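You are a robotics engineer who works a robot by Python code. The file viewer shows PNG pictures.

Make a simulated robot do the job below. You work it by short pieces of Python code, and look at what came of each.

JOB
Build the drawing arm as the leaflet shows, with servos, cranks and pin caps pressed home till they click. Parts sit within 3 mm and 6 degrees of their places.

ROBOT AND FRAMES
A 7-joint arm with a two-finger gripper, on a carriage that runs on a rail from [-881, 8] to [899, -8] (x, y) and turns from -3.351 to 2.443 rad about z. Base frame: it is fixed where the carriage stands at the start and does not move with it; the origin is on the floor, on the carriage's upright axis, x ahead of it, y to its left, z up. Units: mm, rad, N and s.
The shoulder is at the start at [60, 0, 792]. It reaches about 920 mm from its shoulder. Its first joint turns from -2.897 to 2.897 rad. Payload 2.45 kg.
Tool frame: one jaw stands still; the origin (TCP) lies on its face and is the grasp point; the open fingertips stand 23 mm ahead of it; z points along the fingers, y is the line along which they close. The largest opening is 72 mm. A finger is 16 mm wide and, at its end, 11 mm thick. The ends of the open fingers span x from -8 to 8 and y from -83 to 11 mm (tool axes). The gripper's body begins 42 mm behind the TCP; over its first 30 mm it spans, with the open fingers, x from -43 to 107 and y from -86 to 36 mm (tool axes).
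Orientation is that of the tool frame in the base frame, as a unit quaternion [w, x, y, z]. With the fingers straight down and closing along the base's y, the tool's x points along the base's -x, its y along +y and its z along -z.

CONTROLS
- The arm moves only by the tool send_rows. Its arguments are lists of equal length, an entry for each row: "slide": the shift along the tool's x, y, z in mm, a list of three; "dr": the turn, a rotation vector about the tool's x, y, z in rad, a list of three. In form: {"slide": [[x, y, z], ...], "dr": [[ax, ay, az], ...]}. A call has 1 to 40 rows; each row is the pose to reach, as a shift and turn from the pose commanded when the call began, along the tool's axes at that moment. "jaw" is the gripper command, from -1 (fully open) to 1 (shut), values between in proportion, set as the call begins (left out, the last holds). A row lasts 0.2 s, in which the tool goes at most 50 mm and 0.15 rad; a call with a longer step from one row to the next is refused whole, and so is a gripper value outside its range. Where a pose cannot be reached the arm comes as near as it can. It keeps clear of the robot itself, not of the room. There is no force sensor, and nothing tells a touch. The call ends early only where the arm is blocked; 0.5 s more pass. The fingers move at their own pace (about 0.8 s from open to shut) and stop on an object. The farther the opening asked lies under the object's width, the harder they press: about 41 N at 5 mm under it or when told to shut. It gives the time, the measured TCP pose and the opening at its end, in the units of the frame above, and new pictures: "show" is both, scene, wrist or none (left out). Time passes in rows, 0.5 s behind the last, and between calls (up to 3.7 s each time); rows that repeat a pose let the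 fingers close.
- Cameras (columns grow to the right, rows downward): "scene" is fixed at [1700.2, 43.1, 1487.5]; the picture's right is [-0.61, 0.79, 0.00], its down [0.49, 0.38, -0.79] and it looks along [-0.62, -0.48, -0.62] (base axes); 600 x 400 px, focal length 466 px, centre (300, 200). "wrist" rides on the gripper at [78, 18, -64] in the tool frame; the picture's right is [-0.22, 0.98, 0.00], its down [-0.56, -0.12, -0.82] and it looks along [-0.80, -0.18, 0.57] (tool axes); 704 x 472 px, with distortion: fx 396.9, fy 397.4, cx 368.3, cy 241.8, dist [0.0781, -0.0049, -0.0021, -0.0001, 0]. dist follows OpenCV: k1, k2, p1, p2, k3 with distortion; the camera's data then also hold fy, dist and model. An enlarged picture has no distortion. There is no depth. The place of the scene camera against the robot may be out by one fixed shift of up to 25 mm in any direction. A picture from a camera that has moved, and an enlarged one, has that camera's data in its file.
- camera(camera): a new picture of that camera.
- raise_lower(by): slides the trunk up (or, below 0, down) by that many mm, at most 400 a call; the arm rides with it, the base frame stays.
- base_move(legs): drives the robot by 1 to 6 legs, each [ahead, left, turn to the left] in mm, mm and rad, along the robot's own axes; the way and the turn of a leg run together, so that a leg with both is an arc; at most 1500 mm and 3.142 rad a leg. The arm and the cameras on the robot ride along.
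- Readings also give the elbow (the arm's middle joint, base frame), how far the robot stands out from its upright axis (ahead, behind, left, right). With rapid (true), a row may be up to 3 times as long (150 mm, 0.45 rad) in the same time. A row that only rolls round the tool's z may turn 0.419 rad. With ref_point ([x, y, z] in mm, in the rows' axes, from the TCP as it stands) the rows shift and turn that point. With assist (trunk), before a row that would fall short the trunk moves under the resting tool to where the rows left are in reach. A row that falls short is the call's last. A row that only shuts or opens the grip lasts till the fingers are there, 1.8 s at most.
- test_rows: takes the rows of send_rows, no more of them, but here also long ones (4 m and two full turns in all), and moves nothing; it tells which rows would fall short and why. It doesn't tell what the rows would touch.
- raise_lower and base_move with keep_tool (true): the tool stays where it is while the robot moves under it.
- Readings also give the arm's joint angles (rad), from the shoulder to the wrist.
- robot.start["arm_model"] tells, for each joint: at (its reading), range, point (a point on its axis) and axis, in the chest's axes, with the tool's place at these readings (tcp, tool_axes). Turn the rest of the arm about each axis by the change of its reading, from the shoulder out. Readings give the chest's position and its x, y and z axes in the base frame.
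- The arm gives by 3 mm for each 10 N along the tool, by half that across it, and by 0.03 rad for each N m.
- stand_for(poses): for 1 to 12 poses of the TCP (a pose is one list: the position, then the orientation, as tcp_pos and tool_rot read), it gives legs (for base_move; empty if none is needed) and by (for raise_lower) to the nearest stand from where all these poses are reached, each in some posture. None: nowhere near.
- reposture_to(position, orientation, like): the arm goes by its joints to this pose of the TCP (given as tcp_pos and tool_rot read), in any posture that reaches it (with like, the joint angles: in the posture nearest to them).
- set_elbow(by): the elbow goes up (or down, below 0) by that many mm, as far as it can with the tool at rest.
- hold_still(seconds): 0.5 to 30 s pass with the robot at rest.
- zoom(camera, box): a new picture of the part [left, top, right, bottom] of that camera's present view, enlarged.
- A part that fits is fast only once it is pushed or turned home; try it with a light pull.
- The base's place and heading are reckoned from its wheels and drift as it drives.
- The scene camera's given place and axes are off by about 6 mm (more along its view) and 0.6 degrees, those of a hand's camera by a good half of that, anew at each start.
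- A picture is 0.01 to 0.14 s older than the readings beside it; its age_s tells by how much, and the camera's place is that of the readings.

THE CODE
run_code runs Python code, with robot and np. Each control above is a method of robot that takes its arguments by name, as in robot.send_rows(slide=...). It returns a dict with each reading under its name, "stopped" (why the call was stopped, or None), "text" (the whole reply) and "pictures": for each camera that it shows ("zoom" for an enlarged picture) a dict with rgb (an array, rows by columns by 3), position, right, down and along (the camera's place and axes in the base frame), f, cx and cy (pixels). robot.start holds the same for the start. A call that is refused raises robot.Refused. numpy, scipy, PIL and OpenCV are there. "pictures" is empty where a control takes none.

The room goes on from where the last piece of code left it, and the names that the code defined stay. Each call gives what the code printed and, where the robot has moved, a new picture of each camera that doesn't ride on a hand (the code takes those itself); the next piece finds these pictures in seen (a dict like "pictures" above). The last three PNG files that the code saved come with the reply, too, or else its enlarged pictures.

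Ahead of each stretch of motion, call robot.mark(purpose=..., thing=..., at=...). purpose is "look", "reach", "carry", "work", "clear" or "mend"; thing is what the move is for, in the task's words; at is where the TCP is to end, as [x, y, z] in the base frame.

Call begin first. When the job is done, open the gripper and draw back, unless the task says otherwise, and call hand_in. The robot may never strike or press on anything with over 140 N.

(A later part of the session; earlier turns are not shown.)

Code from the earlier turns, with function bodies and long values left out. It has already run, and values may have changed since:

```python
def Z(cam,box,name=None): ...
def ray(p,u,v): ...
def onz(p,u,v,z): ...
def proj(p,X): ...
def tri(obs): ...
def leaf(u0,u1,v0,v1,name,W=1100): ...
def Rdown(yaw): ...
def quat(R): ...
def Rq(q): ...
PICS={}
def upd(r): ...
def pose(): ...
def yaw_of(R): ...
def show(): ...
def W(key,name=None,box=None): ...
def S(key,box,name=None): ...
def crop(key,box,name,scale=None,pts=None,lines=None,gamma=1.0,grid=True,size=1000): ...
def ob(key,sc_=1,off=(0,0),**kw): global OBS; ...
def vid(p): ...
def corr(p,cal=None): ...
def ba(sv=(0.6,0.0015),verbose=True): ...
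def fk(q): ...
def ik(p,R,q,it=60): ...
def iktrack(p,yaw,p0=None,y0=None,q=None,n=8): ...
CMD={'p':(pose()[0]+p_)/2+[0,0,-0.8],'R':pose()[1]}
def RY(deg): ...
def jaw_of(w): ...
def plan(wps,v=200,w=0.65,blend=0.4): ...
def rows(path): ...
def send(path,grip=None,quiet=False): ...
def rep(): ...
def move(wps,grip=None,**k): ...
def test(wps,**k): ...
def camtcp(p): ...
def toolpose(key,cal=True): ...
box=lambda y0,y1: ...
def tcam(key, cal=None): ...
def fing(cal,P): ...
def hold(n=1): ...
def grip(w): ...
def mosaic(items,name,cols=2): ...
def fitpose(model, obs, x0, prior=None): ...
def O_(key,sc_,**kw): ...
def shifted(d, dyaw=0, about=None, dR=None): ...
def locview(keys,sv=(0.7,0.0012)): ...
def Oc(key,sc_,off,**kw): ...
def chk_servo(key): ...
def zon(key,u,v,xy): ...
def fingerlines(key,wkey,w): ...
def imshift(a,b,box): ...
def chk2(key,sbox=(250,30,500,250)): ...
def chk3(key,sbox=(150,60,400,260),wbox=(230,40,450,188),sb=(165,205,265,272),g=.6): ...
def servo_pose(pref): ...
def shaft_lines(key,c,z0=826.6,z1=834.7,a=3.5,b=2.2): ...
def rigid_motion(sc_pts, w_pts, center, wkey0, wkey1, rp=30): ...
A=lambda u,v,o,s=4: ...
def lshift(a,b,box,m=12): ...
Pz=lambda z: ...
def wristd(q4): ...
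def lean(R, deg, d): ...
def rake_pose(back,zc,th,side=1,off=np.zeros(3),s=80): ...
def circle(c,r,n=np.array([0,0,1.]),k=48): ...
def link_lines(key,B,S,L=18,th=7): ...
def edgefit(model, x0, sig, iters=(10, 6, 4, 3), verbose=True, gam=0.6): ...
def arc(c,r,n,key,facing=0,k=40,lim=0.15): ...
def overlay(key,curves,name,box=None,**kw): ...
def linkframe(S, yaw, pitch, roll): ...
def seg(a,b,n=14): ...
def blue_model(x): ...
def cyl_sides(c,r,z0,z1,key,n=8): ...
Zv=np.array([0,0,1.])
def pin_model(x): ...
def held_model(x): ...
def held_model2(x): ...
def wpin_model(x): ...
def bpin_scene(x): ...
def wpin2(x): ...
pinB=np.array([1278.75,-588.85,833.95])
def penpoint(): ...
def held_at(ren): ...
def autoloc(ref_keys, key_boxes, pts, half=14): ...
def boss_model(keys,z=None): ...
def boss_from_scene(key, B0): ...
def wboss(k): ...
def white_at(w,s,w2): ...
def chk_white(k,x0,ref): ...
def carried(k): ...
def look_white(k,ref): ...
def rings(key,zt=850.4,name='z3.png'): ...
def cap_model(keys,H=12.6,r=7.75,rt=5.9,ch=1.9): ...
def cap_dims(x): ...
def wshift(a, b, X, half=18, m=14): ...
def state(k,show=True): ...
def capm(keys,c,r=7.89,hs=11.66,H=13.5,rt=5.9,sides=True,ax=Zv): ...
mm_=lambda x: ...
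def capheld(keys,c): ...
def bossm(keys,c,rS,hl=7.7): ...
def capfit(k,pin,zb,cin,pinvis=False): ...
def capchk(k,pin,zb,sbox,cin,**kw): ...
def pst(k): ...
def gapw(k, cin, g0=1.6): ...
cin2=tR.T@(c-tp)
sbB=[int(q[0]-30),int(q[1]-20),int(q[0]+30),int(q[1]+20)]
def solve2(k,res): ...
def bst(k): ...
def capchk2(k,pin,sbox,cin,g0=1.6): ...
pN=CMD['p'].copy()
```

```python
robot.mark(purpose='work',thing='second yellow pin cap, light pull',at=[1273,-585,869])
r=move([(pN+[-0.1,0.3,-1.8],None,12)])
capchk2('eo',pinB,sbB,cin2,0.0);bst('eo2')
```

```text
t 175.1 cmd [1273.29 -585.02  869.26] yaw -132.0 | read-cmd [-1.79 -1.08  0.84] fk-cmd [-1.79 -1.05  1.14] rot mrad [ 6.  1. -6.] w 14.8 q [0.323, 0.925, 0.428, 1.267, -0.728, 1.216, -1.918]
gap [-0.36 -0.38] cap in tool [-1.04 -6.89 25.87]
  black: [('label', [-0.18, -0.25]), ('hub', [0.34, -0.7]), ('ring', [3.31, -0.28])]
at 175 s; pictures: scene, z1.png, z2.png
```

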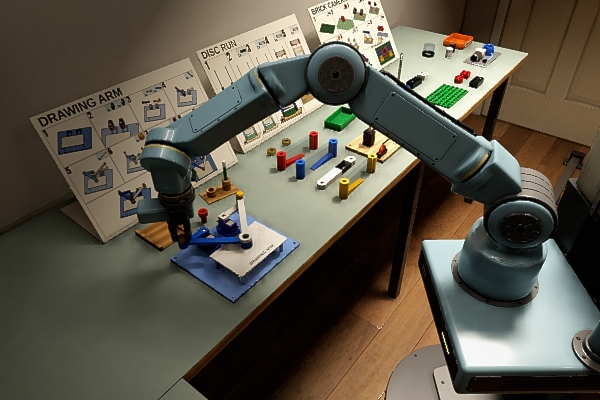

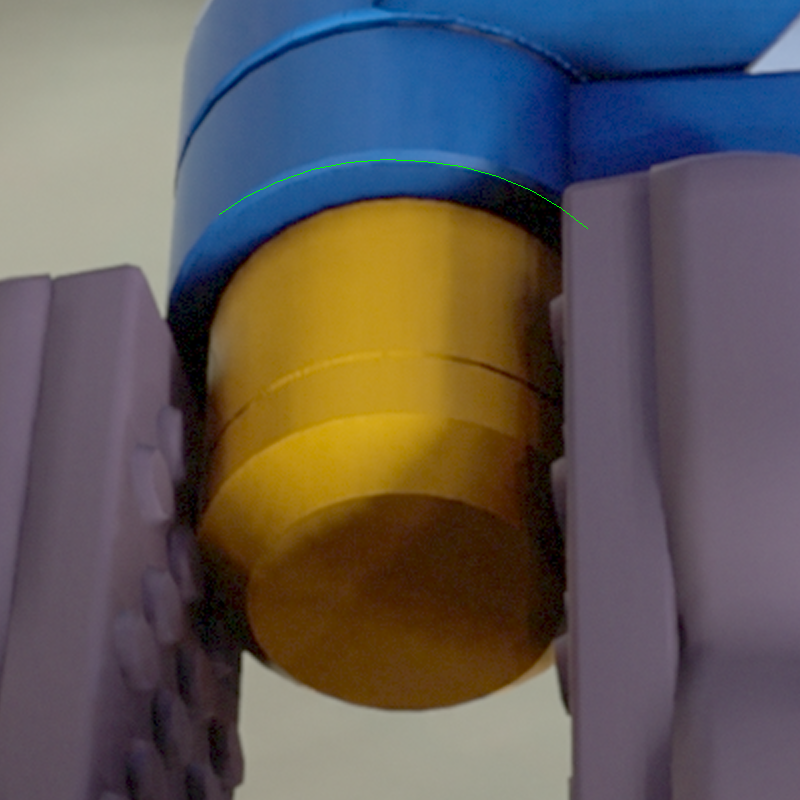

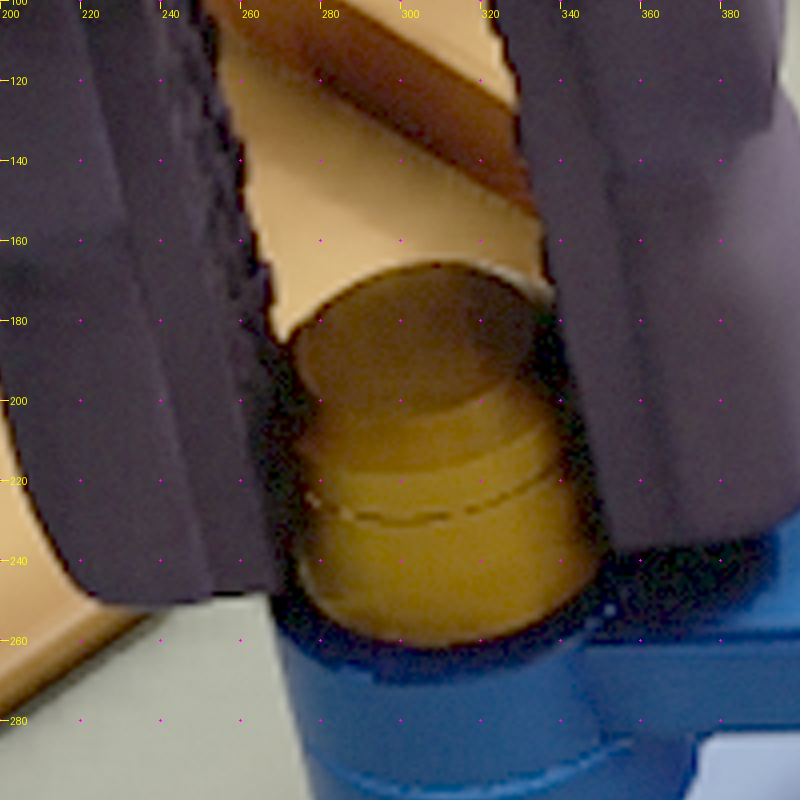

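```python
S('s_bu',[178,198,229,232],'z1.png')
crop('do',[120,40,230,150],'z2.png',scale=8,gamma=.8);crop('dp',[90,70,200,190],'z3.png',scale=8,gamma=.8);
```

```text
at 175 s; pictures: z1.png, z2.png, z3.png
```

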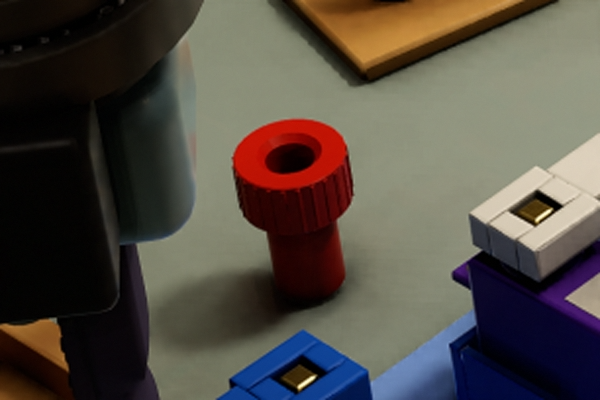

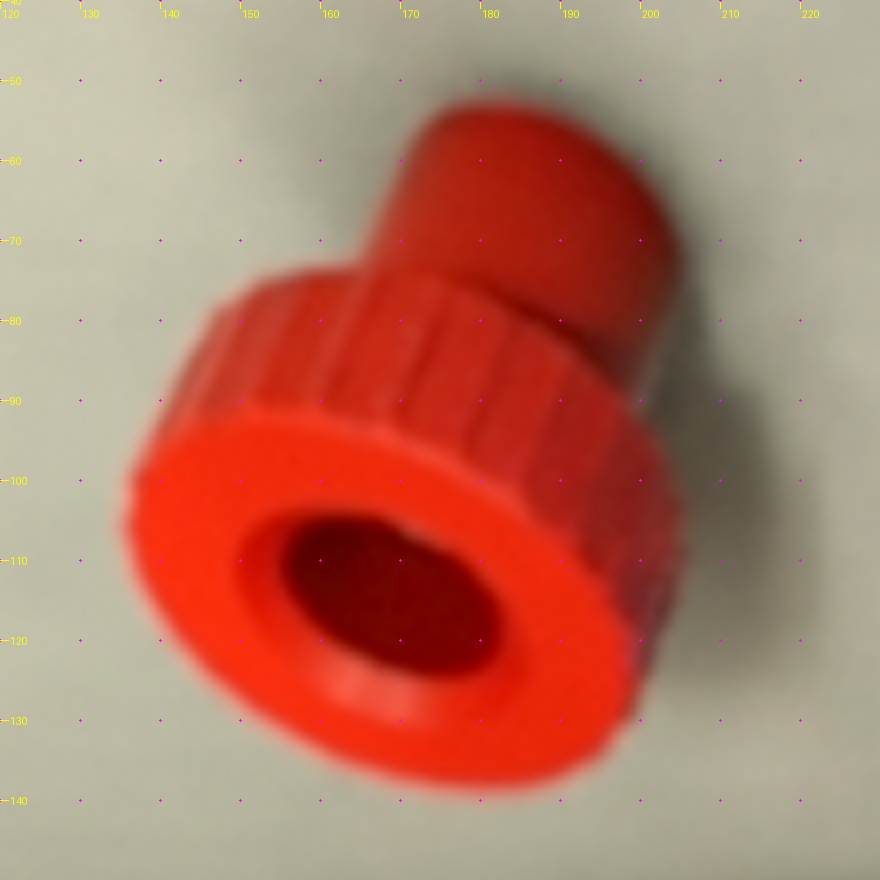

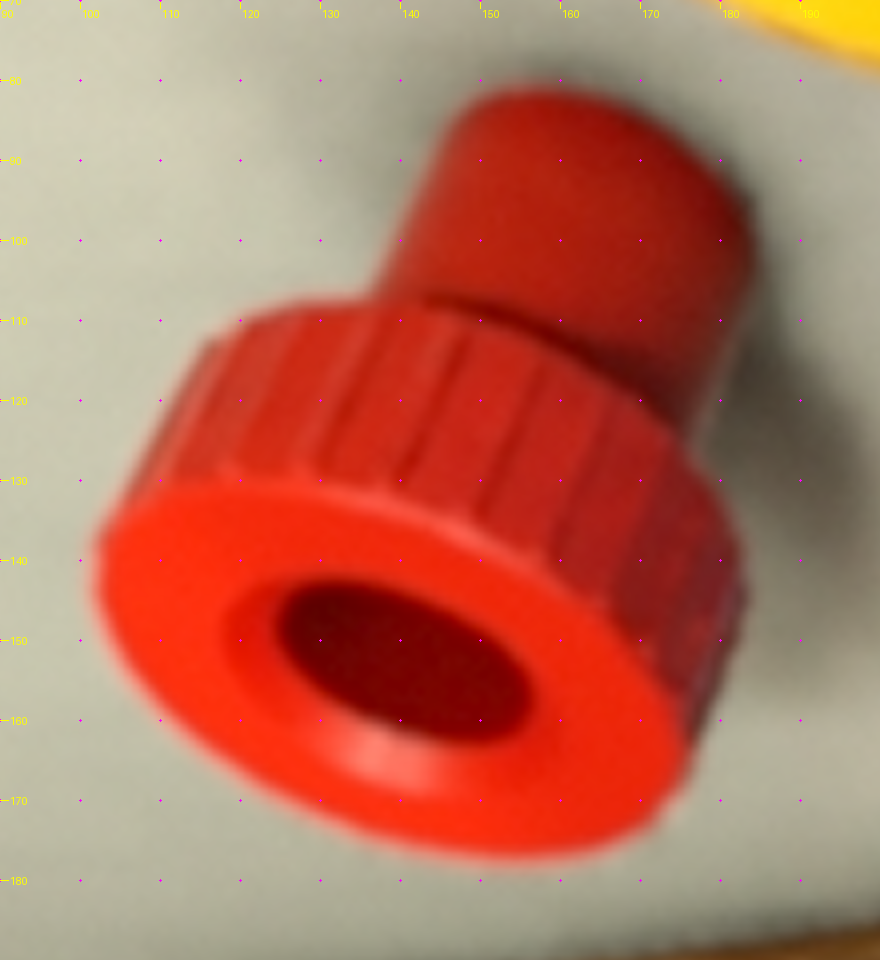

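```python
X,e=tri([(corr('s_bu'),292.5,152.5),(corr('do'),167.5,115.3),(corr('dp'),138.8,154.2)]);print(X,e)
def bushm(keys,c,rh,hh,rs,L,rc=6.4,stem=True,foot=True):
    o=[]
    for k in keys:
        o+=[(k,arc(c,rh,Zv,k,1)),(k,arc(c,rh,Zv,k,-1)),(k,arc(c-Zv*hh,rh,Zv,k,1))]+cyl_sides(c,rh,c[2]-hh+1,c[2]-1,k)
        if stem: o+=cyl_sides(c,rs,c[2]-L+3,c[2]-L+9,k)
        if foot: o+=[(k,arc(c-Zv*L,rs,Zv,k,1))]
    return o
ks=['s_bu','do','dp']
mb_=lambda x:bushm(ks,x[:3],*x[3:7])
xb=edgefit(mb_,[*X,11.5,11,7,X[2]-781],[2,2,2,1,2,1,2],iters=(20,12,8,4,3))
overlay('s_bu',mb_(xb),'z1.png',[210,100,380,320],scale=4.5,grid=False,gamma=.7)
overlay('dp',mb_(xb),'z2.png',[90,70,200,190],scale=8,grid=False,gamma=.7)
print(test([(np.array([1195,-489,900.]),RY(228)),(np.array([1195,-489,860.]),RY(228))]))
```

```text
[1164.  -657.1  813.2] [0.1, 0.5, 0.5]
fit [1164.74 -657.18  813.12   11.07   11.42    6.71   32.43] med res mm 0.15 n 269
every row is in reach
None
at 175 s; pictures: scene, z1.png, z2.png
```

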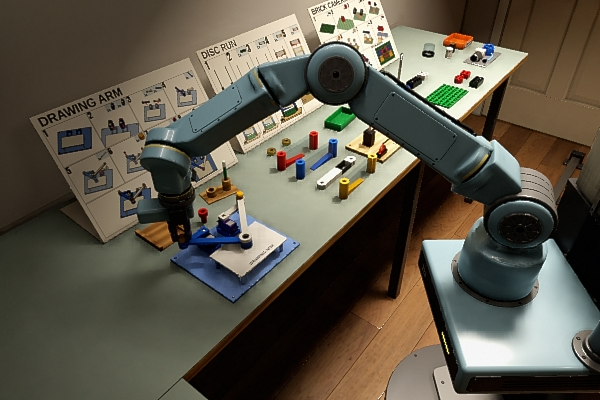

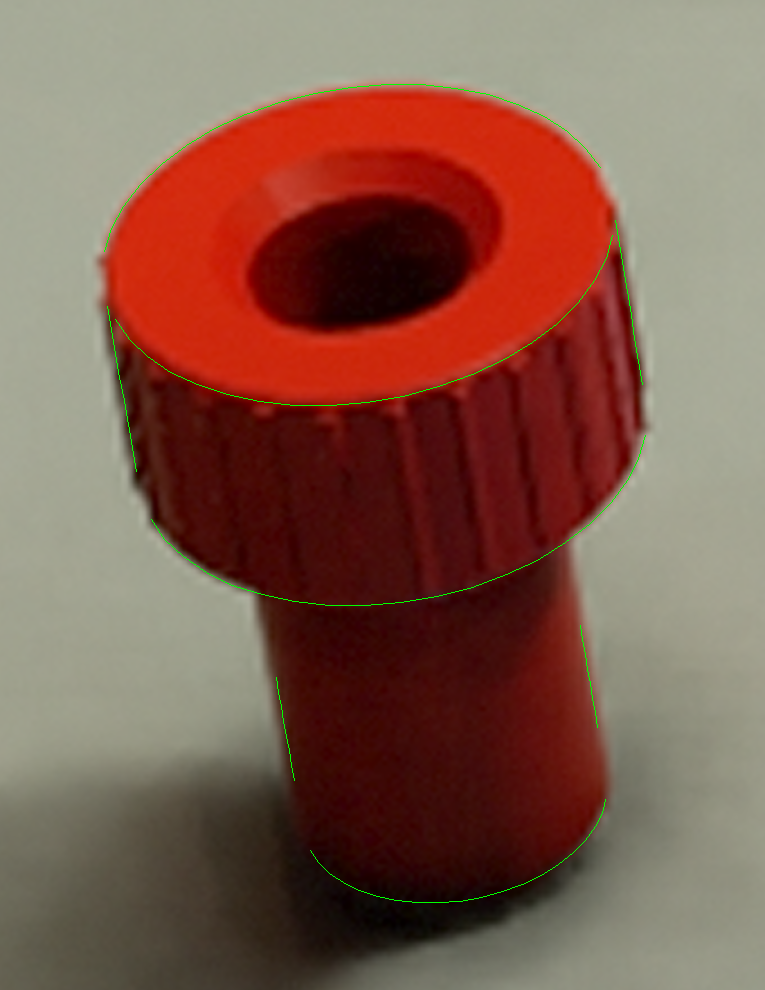

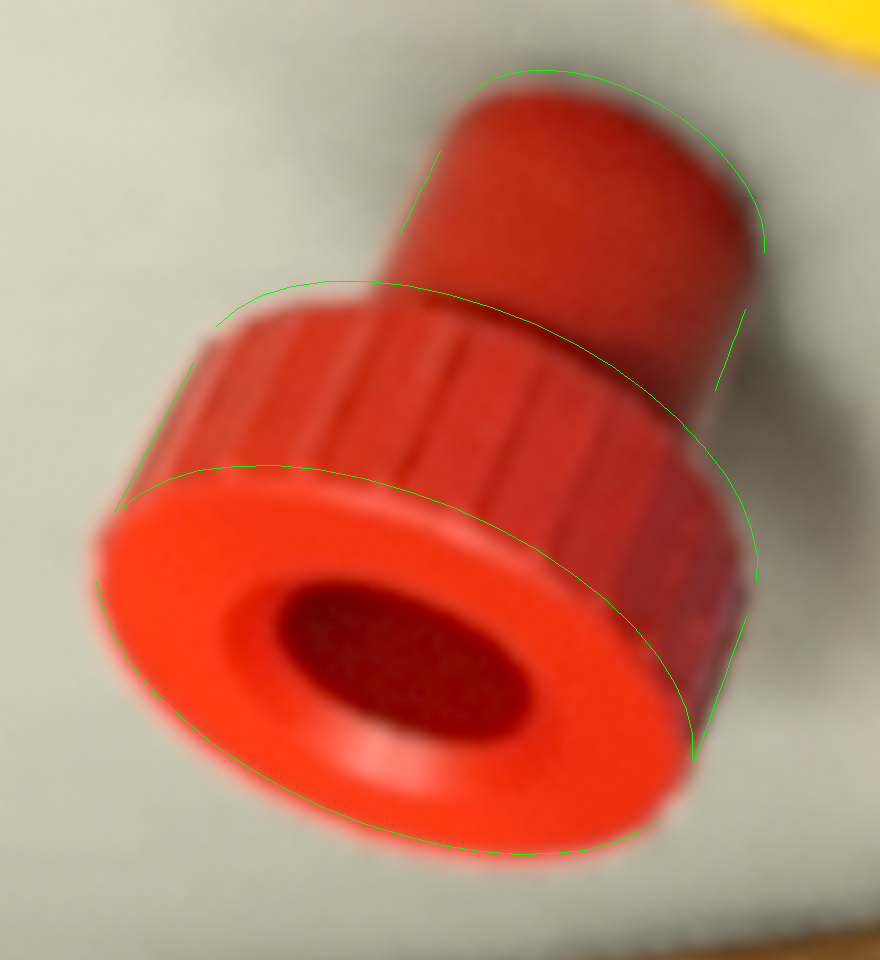

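```python
BU=np.array([1164.4,-657.2,813.1]);BD=xb[3:7].copy()
robot.mark(purpose='clear',thing='second yellow pin cap',at=[1272,-584,892])
p0=CMD['p'].copy();ty=CMD['R'][:,1]
r=send(hold(2),35,quiet=True)
R3=RY(240);pre=BU+15.5*R3[:,1]+[1,0,0];pre[2]=848
robot.mark(purpose='reach',thing='red bush',at=[1154,-651,826])
r=move([(p0+1.5*ty+[0,0,4],None,30),(p0+1.5*ty+[0,0,24],None,100),(np.array([1215,-625,892.]),RY(234)),(pre+[6,3,28],R3),(pre,R3,80)])
bst('ep');pst('ep2');crop('s_ep',[40,60,560,400],'z2.png',scale=2,gamma=.7)
W('fa0','z3.png');c=proj(corr('fa0'),BU-[0,0,12]);W('fa',None,[int(c[0]-135),int(c[1]-90),int(c[0]+135),int(c[1]+90)])
x3=edgefit(lambda x:bushm(['fa'],x,*BD),BU,[2,2,2],iters=(25,15,8,4,3))
tp,tR=toolpose('fa');print('in tool',tR.T@(x3-tp));overlay('fa',bushm(['fa'],x3,*BD),'z1.png',[180,30,540,440],scale=2.3,grid=False)
```

```text
t 178.4 cmd [1151.98 -649.45  848.  ] yaw -120.0 | read-cmd [-1.08 -0.15  0.9 ] fk-cmd [-2.56 -0.97  2.09] rot mrad [ 4.  0. -7.] w 35.0 q [0.55, 0.965, 0.449, 1.26, -0.759, 1.19, -2.313]
  black: [('label', [-2.44, 0.79]), ('hub', [-3.12, 0.94]), ('ring', [1.3, -0.18])]
  purple: [('ear', [0.04, -0.09]), ('label', [0.03, -0.11]), ('hub', [0.04, 0.13]), ('ring', [1.4, -0.12])]
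fit [1166.09 -656.85  811.59] med res mm 0.07 n 91
in tool [ -1.64 -16.76  37.77]
at 178 s; pictures: scene, z2.png, z3.png, z1.png
```

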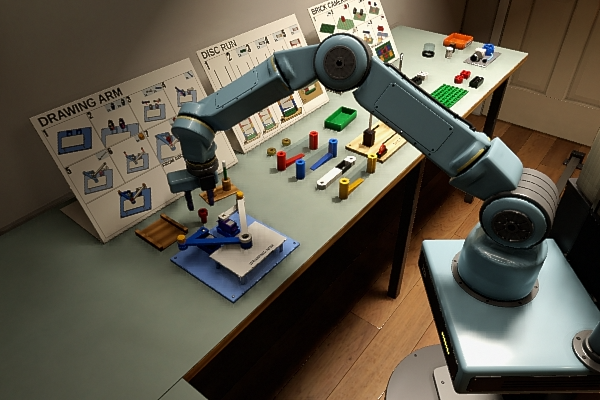

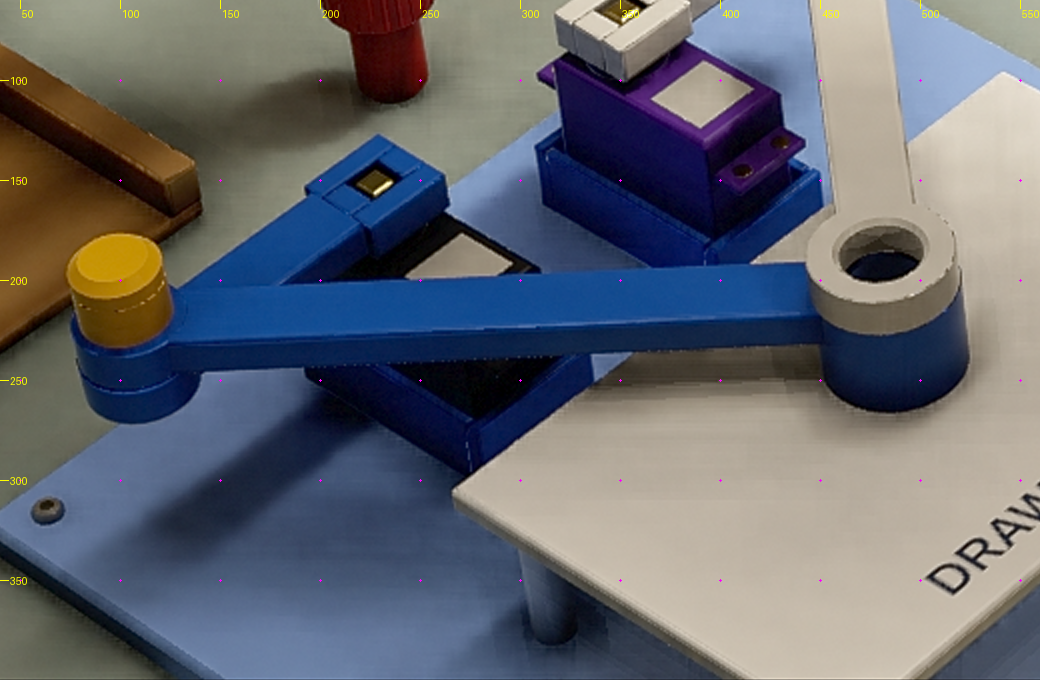

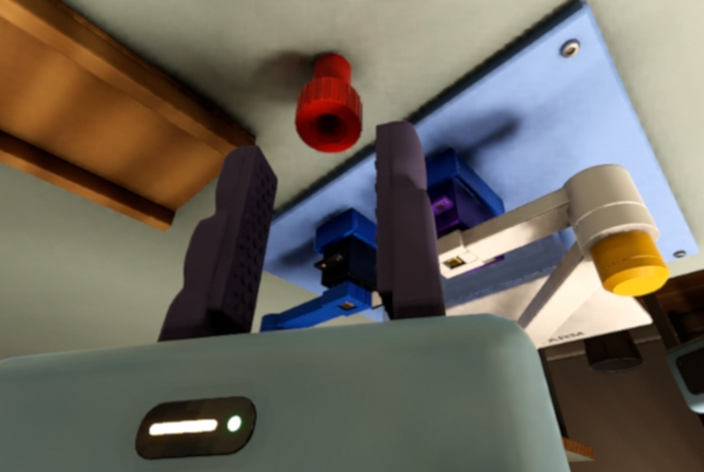

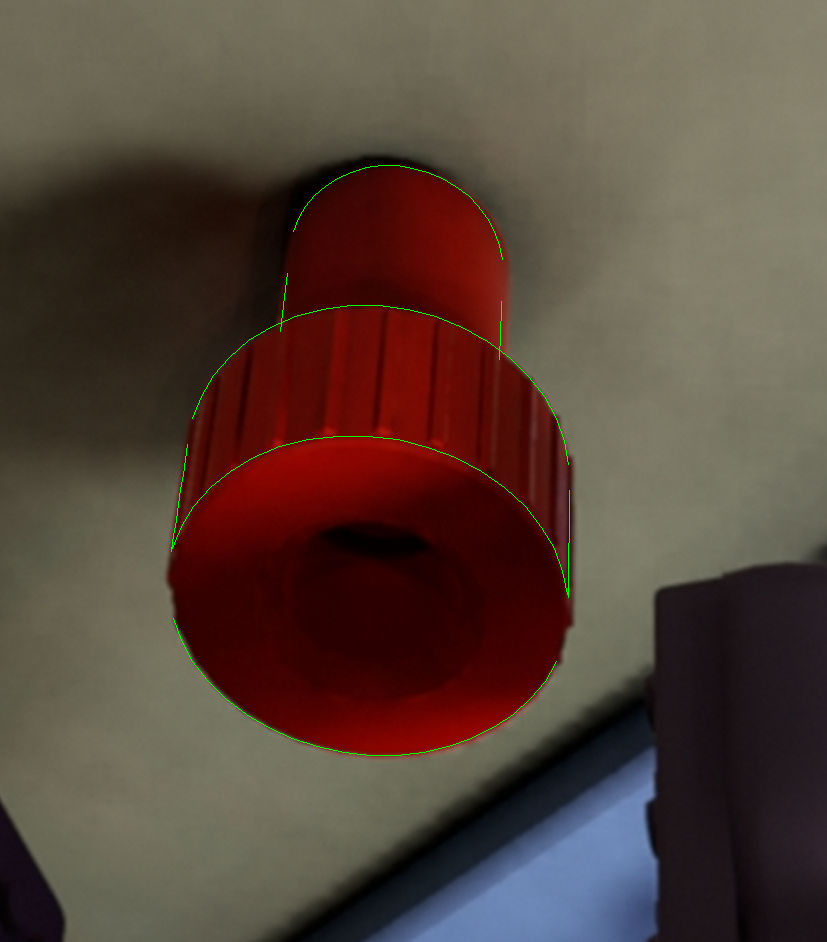

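```python
ty=CMD['R'][:,1];tx=CMD['R'][:,0]
g=CMD['p']-4.5*ty-0.7*tx;g[2]=825.6
r=move([(g+[0,0,11],None,70),(g,None,50)])
r=grip(16)
W('fg0','z3.png');tp,tR=toolpose('fg0');W('fg',None,[215,60,485,240]);S('s_fg',[178,198,229,232],'z2.png')
def bushheld(keys,c,ax=Zv):
    rh,hh,rs,L=BD;o=[]
    for k in keys:
        sub=lambda P:P[3:-3]
        o+=[(k,sub(arc(c,rh,ax,k,1))),(k,sub(arc(c,rh,ax,k,-1))),(k,sub(arc(c-ax*hh,rh,ax,k,1))),(k,arc(c-ax*L,rs,ax,k,1))]+cyl_sides(c,rs,c[2]-L+2,c[2]-L+7,k)
    return o
c=edgefit(lambda x:bushheld(['fg'],x),tp+tR@[0,-10.5,14.5],[1.5,1.5,1.5],iters=(20,12,8,4,3));bin_=tR.T@(c-tp);print('bush in tool',bin_)
overlay('fg',bushheld(['fg'],c),'z1.png',[180,0,540,440],scale=2.2,grid=False,gamma=.6)
```

```text
t 179.3 cmd [1156.22 -651.09  825.6 ] yaw -120.0 | read-cmd [-1.42 -0.41  1.8 ] fk-cmd [-0.27  0.16  1.38] rot mrad [ 4.  0. -7.] w 35.0 q [0.536, 1.004, 0.442, 1.253, -0.759, 1.154, -2.286]
t 180.5 cmd [1156.22 -651.09  825.6 ] yaw -120.0 | read-cmd [-1.52 -0.31  1.5 ] fk-cmd [-0.32  0.86  0.86] rot mrad [ 4.  0. -7.] w 20.9 q [0.536, 1.004, 0.442, 1.255, -0.759, 1.154, -2.286]
fit [1163.19 -656.32  814.1 ] med res mm 0.07 n 70
bush in tool [  0.34 -10.12  13.61]
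at 181 s; pictures: scene, z3.png, z2.png, z1.png
```

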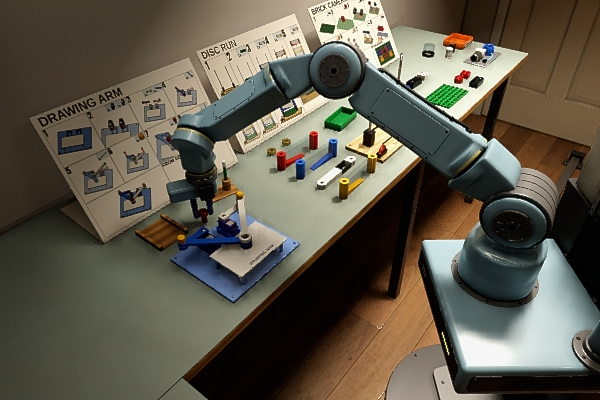

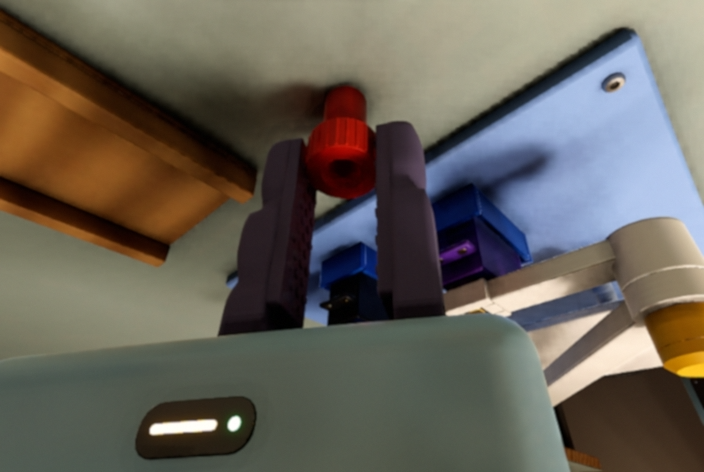

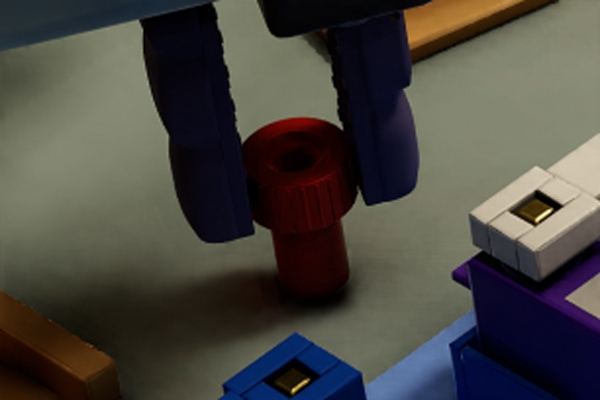

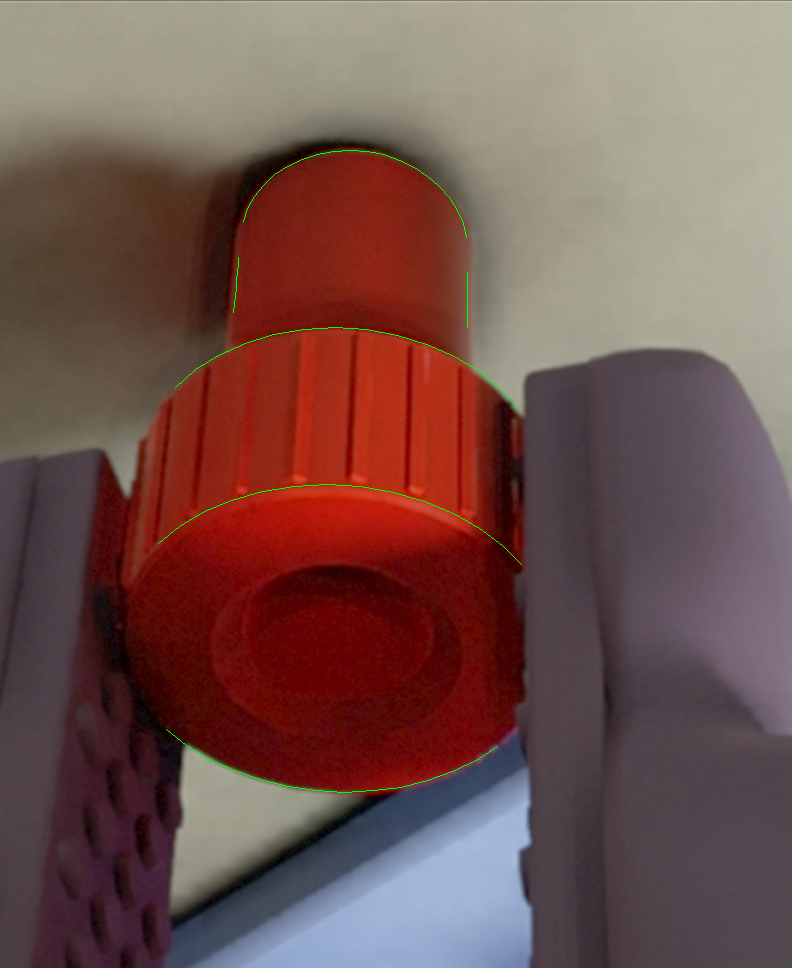

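```python
q=proj(corr(seen['scene']|{'cam':'scene'}),[1194,-490,848]);sbR=[int(q[0]-30),int(q[1]-22),int(q[0]+30),int(q[1]+18)];print(sbR)
S('s_fr',sbR,'z1.png');a,b=rings('s_fr',850.2,'z2.png')
```

```text
[215, 214, 275, 254]
white [1195.39 -490.53  850.2 ] blue [1194.41 -490.61  842.4 ] offset [0.98 0.08] along white 0.71 across -0.68
at 181 s; pictures: z1.png, z2.png
```

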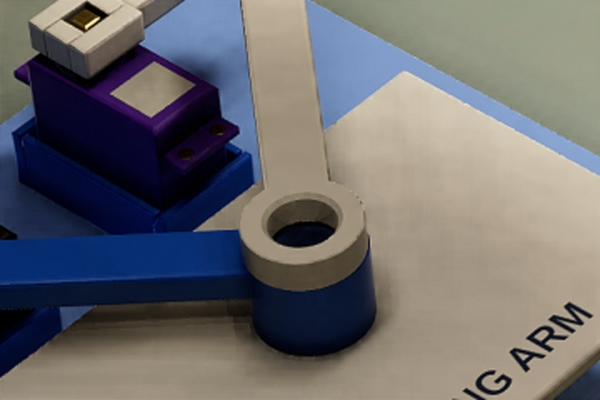

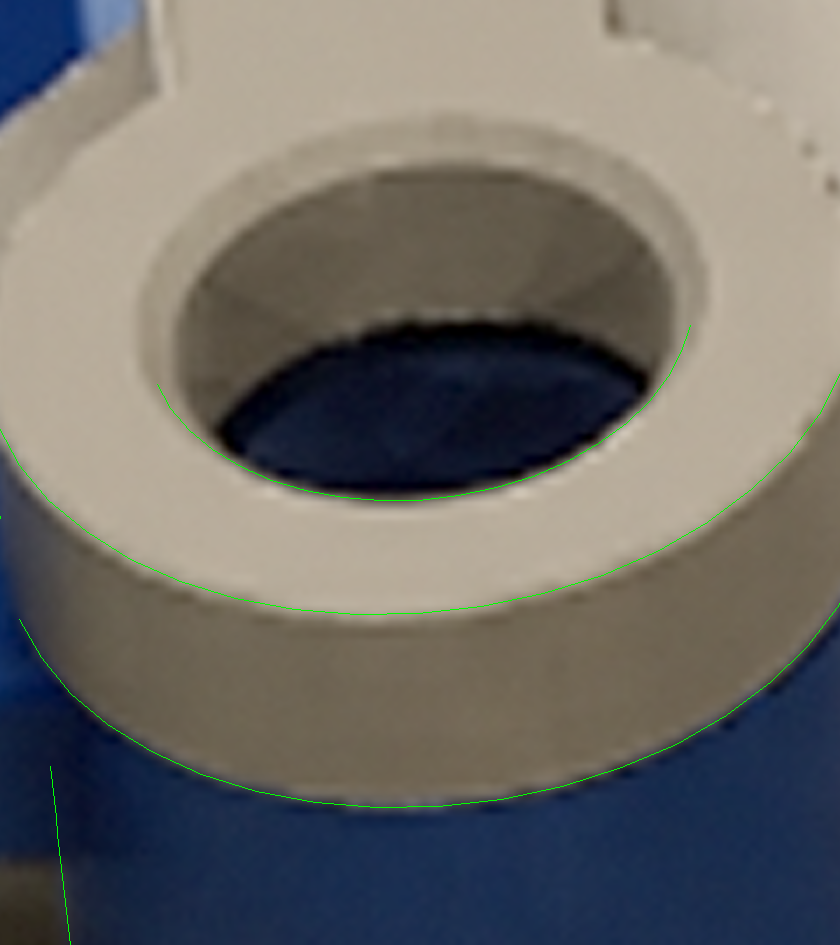

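```python
R2=RY(228);L_=33.0
hb=np.array([1195.2,-490.5,853.5+L_])-R2@bin_+[0.8,-0.3,-1.0];print(hb)
robot.mark(purpose='carry',thing='red bush into the two big rings',at=[1188,-484,875])
r=move([(g+[0,0,35],None,100),(np.array([1160,-628,898.]),RY(238)),(np.array([1178,-540,912.]),RY(231)),(hb+[-1,-5,7],R2),(hb,R2,50)])
def ringm(keys,c,hole=True):
    o=[]
    for k in keys:
        o+=[(k,arc(c,12.85,Zv,k,1))]
        if PICS[k]['cam']=='scene': o+=[(k,arc(c-Zv*7.7,12.85,Zv,k,1))]+cyl_sides(c,12.85,c[2]-6,c[2]-1,k,10)
        if hole: o+=[(k,arc(c,8.0,Zv,k,1))]
    return o
W('fh0','z3.png');cc=proj(corr('fh0'),[1195,-490.5,862]);W('fh','z1.png',[int(cc[0]-135),int(cc[1]-90),int(cc[0]+135),int(cc[1]+90)]);sbR=[213,206,279,250];S('s_fh',sbR,'z2.png');print(toolpose('fh')[0])
```

```text
[1188.7  -483.78  899.11]
t 183.0 cmd [1188.7  -483.78  899.11] yaw -132.0 | read-cmd [ 0.4  -0.42  1.49] fk-cmd [-0.87  0.62  1.04] rot mrad [ 3.  3. -2.] w 20.7 q [0.459, 0.611, 0.463, 1.826, -0.613, 0.927, -1.791]
[1187.53 -484.46  900.91]
at 183 s; pictures: scene, z3.png, z1.png, z2.png
```

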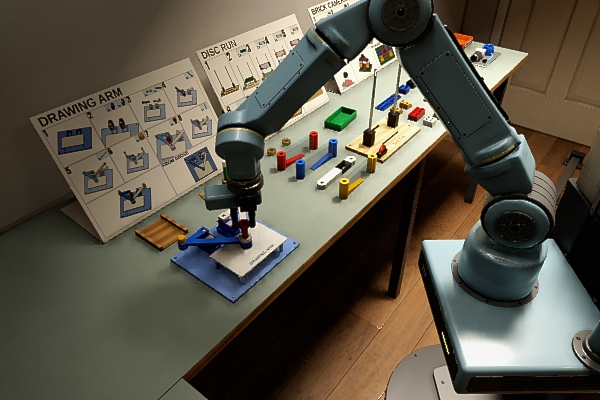

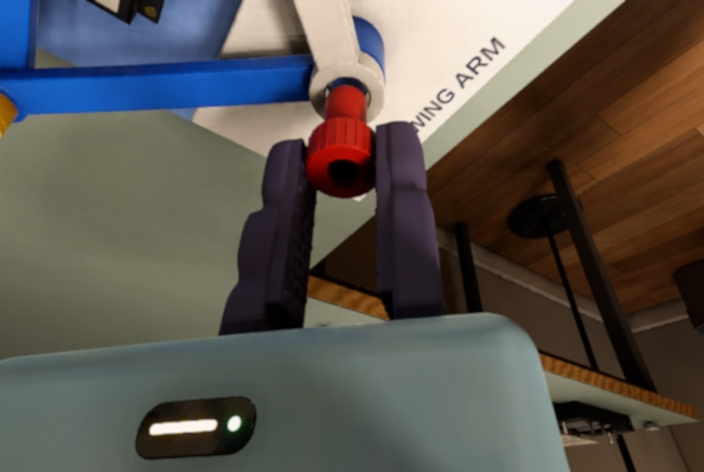

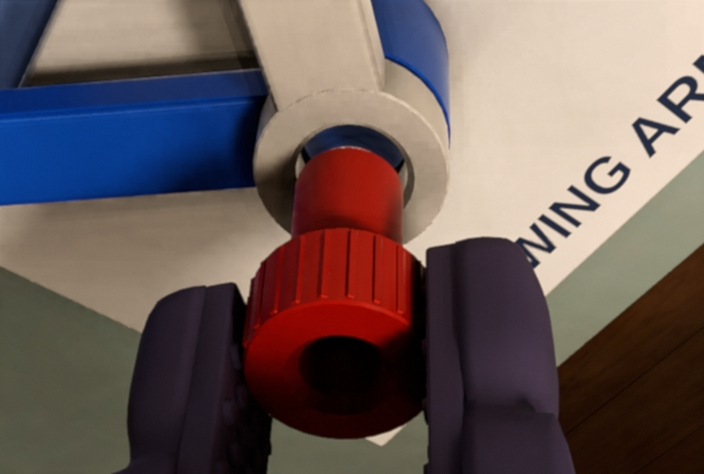

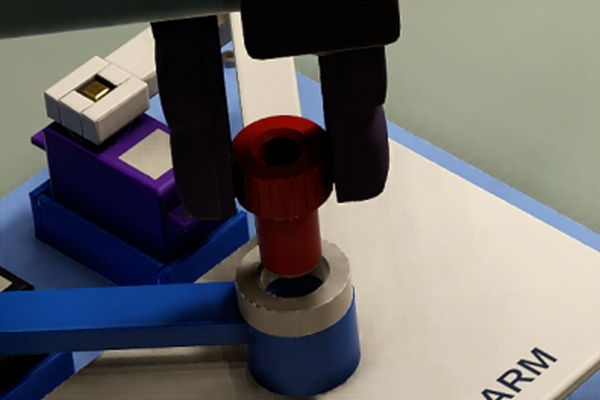

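```python
def ringm(keys,c):
    o=[]
    for k in keys:
        o+=[(k,arc(c,8.0,Zv,k,1))]
        if PICS[k]['cam']=='scene': o+=[(k,arc(c,12.85,Zv,k,1)),(k,arc(c-Zv*7.7,12.85,Zv,k,1))]+cyl_sides(c,12.85,c[2]-6,c[2]-1,k,10)
        else:
            v=corr(k)['position']-c;a0=np.arctan2(v[1],v[0])
            for s in(1,-1):
                th=a0+s*np.linspace(1.2,2.1,12);o+=[(k,c+12.85*np.stack([np.cos(th),np.sin(th),0*th],1))]
    return o
def bushfit(k,rc=(1195.3,-490.5,850.2)):
    tp,tR=toolpose(k);c0=tp+tR@bin_;res=[];sl=[]
    for kk,nm,sc,hw in((k,'z1.png',2.2,(170,210)),('s_'+k,'z2.png',4,(90,130))):
        c=edgefit(lambda x:bushheld([kk],x),c0,[1.5,1.5,.02],iters=(20,12,8,4,3),verbose=False)
        b=edgefit(lambda x:ringm([kk],x),rc,[1.5,1.5,.02],iters=(20,12,8,4,3),verbose=False)
        print(kk,'bush',c,'ring',b,'d',c-b);res.append(c-b);v=corr(kk)['position']-(c-Zv*15);sl.append(v[:2]/v[2])
        q=proj(corr(kk),(c+b)/2);overlay(kk,bushheld([kk],c)+ringm([kk],b),nm,[q[0]-hw[0],q[1]-hw[1],q[0]+hw[0],q[1]+hw[1]],scale=sc,grid=False,gamma=.7)
    dd=sl[0]-sl[1];d=((res[0]-res[1])[:2]@dd)/(dd@dd);o=[res[i][:2]-sl[i]*d for i in(0,1)]
    print('top over ring %.2f'%(res[0][2]-d),'offset',o[0],o[1]);return (o[0]+o[1])/2,res[0][2]-d
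o,ht=bushfit('fh')
```

```text
fh bush [1194.66 -491.4   887.24] ring [1195.65 -490.62  850.2 ] d [-0.99 -0.78 37.04]
s_fh bush [1194.79 -490.88  887.24] ring [1195.38 -490.64  850.2 ] d [-0.58 -0.24 37.04]
top over ring 36.71 offset [-0.74 -0.63] [-0.84 -0.52]
at 183 s; pictures: z1.png, z2.png
```

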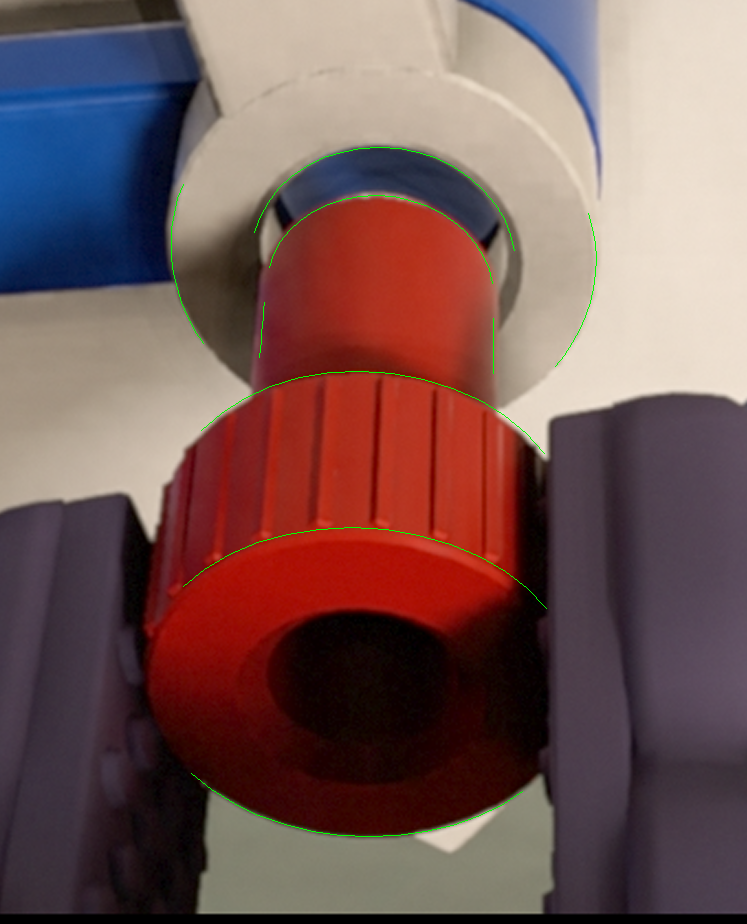

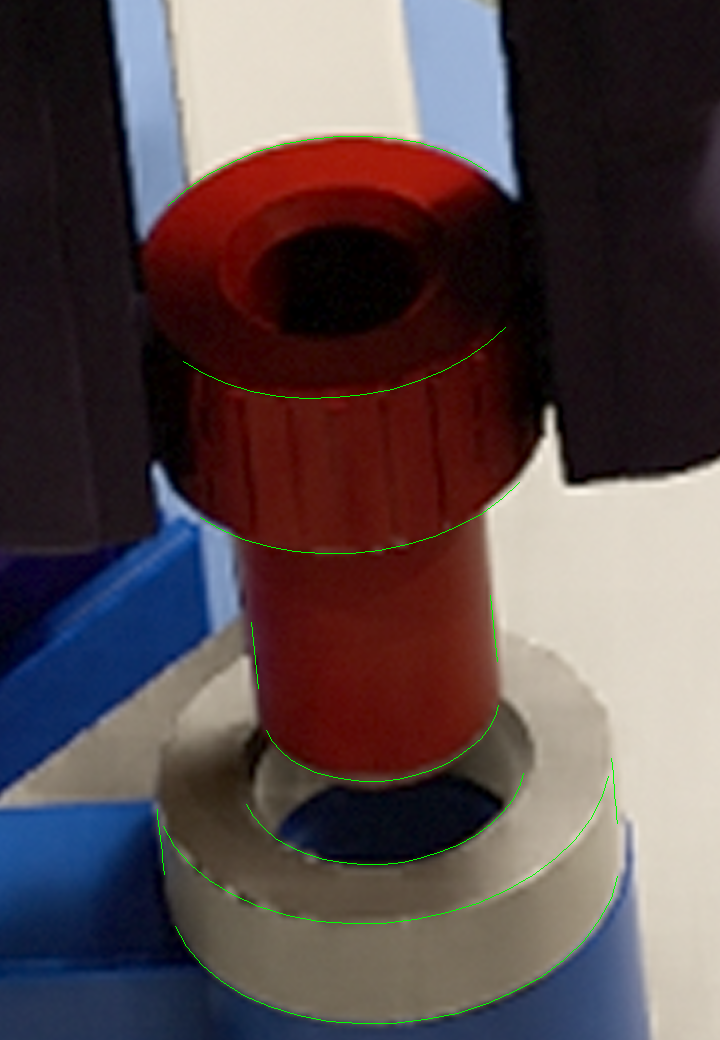

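```python
p0=CMD['p'].copy()
r=move([(p0+[0.6,0.8,-2.5],None,12),(p0+[0.5,0.9,-14.5],None,20)])
W('fi0');cc=proj(corr('fi0'),[1195,-490.5,856]);W('fi','z1.png',[int(cc[0]-135),int(cc[1]-90),int(cc[0]+135),int(cc[1]+90)]);S('s_fi',sbR,'z2.png');print(toolpose('fi')[0])
bst('fi2');pst('fi3')
```

```text
t 184.7 cmd [1189.2  -482.88  884.61] yaw -132.0 | read-cmd [-0.6  -0.22  0.99] fk-cmd [-2.04  0.28  1.03] rot mrad [ 3.  3. -2.] w 20.7 q [0.452, 0.632, 0.452, 1.841, -0.618, 0.885, -1.765]
[1188.73 -482.28  886.09]
  black: [('label', [-2.77, 0.67]), ('hub', [-3.18, 0.98]), ('ring', [-4.05, 7.58])]
  purple: [('ear', [10.96, 5.65]), ('label', [-0.9, 0.07]), ('hub', [-0.07, 0.04]), ('ring', [7.6, 11.37])]
at 185 s; pictures: scene, z1.png, z2.png
```

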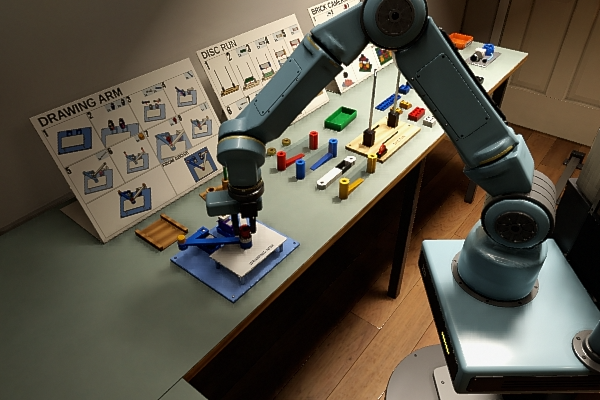

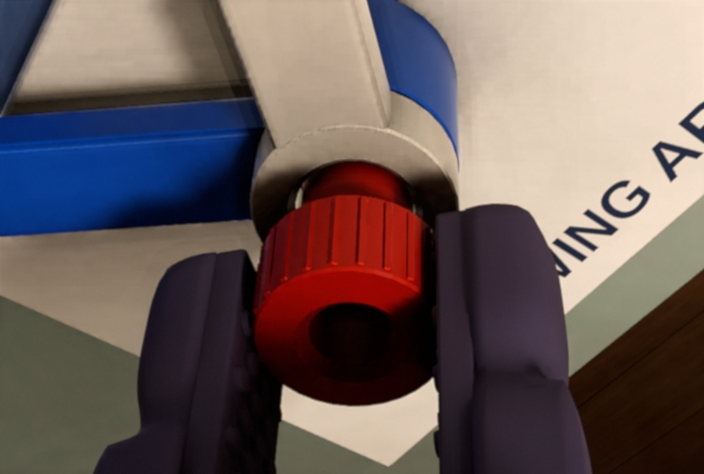

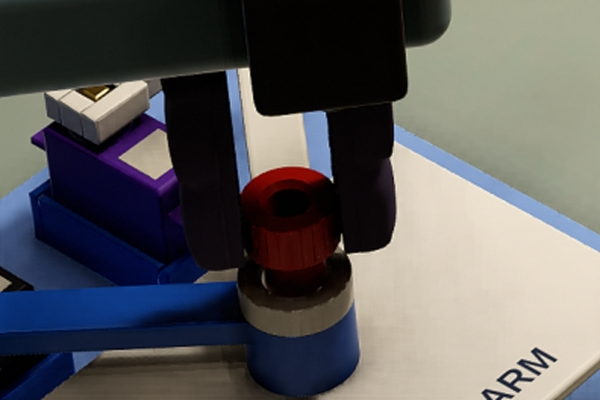

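```python
p0=CMD['p'].copy();ty=CMD['R'][:,1]
r=move([(p0+[0,0,-10.5],None,25)])
W('fj0');cc=proj(corr('fj0'),[1195,-490.5,856]);W('fj','z1.png',[int(cc[0]-135),int(cc[1]-90),int(cc[0]+135),int(cc[1]+90)]);S('s_fj',sbR,'z2.png');print(toolpose('fj')[0])
```

```text
t 185.9 cmd [1189.2  -482.88  874.11] yaw -132.0 | read-cmd [-1.2   0.68  3.29] fk-cmd [-1.63 -0.51  1.72] rot mrad [ 3.  3. -2.] w 20.7 q [0.445, 0.649, 0.443, 1.845, -0.623, 0.86, -1.749]
[1187.56 -484.36  876.11]
at 186 s; pictures: scene, z1.png, z2.png
```

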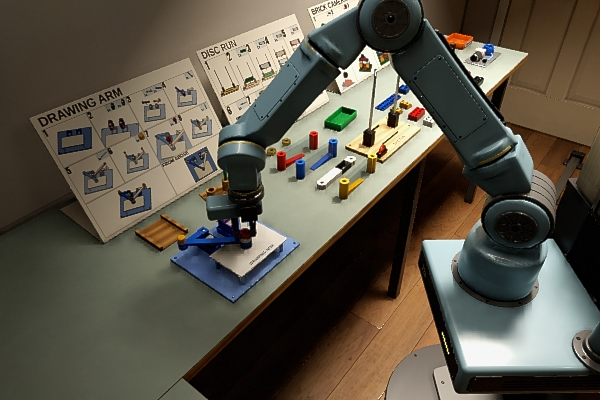

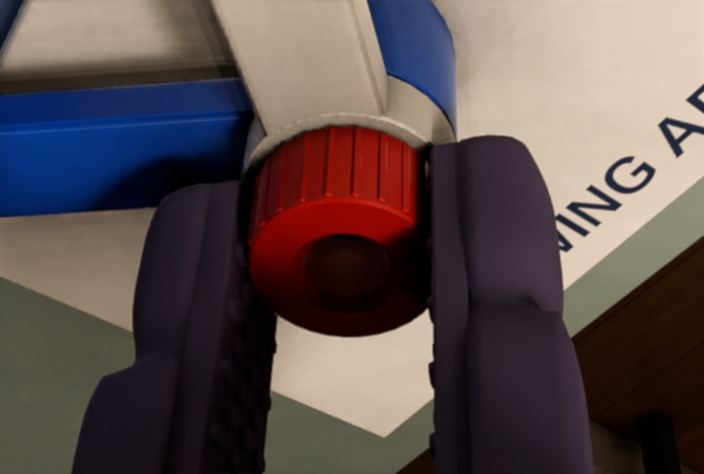

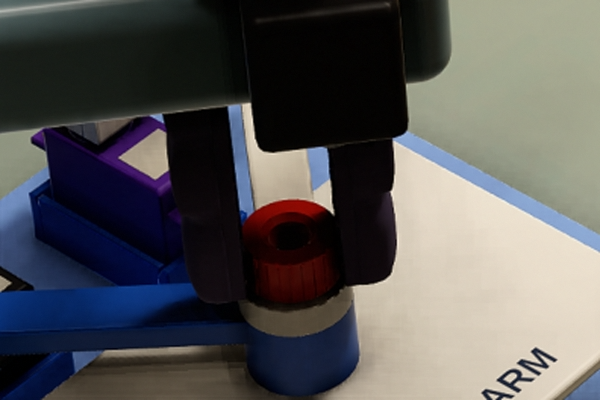

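```python
robot.mark(purpose='clear',thing='red bush',at=[1188,-482,897])
p0=CMD['p'].copy();ty=CMD['R'][:,1]
r=send(hold(2),31,quiet=True)
r=move([(p0+1.7*ty+[0,0,4],None,30),(p0+1.7*ty+[0,0,22],None,100)],) if False else None
wps=[(p0+1.7*ty+[0,0,4],None,30),(p0+1.7*ty+[0,0,24],None,100),(np.array([1214,-548,897.]),RY(194)),(np.array([1225.6,-575.0,882.]),RY(179.5)),(np.array([1225.6,-575.0,866.]),RY(179.5),60)]
robot.mark(purpose='mend',thing='black servo, press home again',at=[1225,-575,846])
r=move(wps)
bst('fk');pst('fk2');crop('s_fk',[40,60,560,400],'z2.png',scale=2,gamma=.7);W('fk0','z1.png')
tp,tR=toolpose('fk0');print(tp);W('fk','z3.png',[270,40,510,200]);
```

```text
t 189.6 cmd [1225.6 -575.   866. ] yaw 179.5 | read-cmd [-0.9  0.3  1.1] fk-cmd [-1.02 -1.02  0.63] rot mrad [ 6. -0. -1.] w 30.4 q [0.307, 0.829, 0.253, 1.435, -0.515, 1.066, -1.175]
  black: [('label', [-2.73, 0.79]), ('hub', [-3.28, 0.97]), ('ring', [-2.01, 4.13])]
  purple: [('ear', [0.05, -0.01]), ('label', [-0.1, -0.12]), ('hub', [0.04, 0.1]), ('ring', [-0.63, 7.78])]
[1223.48 -574.71  868.27]
at 190 s; pictures: scene, z2.png, z1.png, z3.png
```

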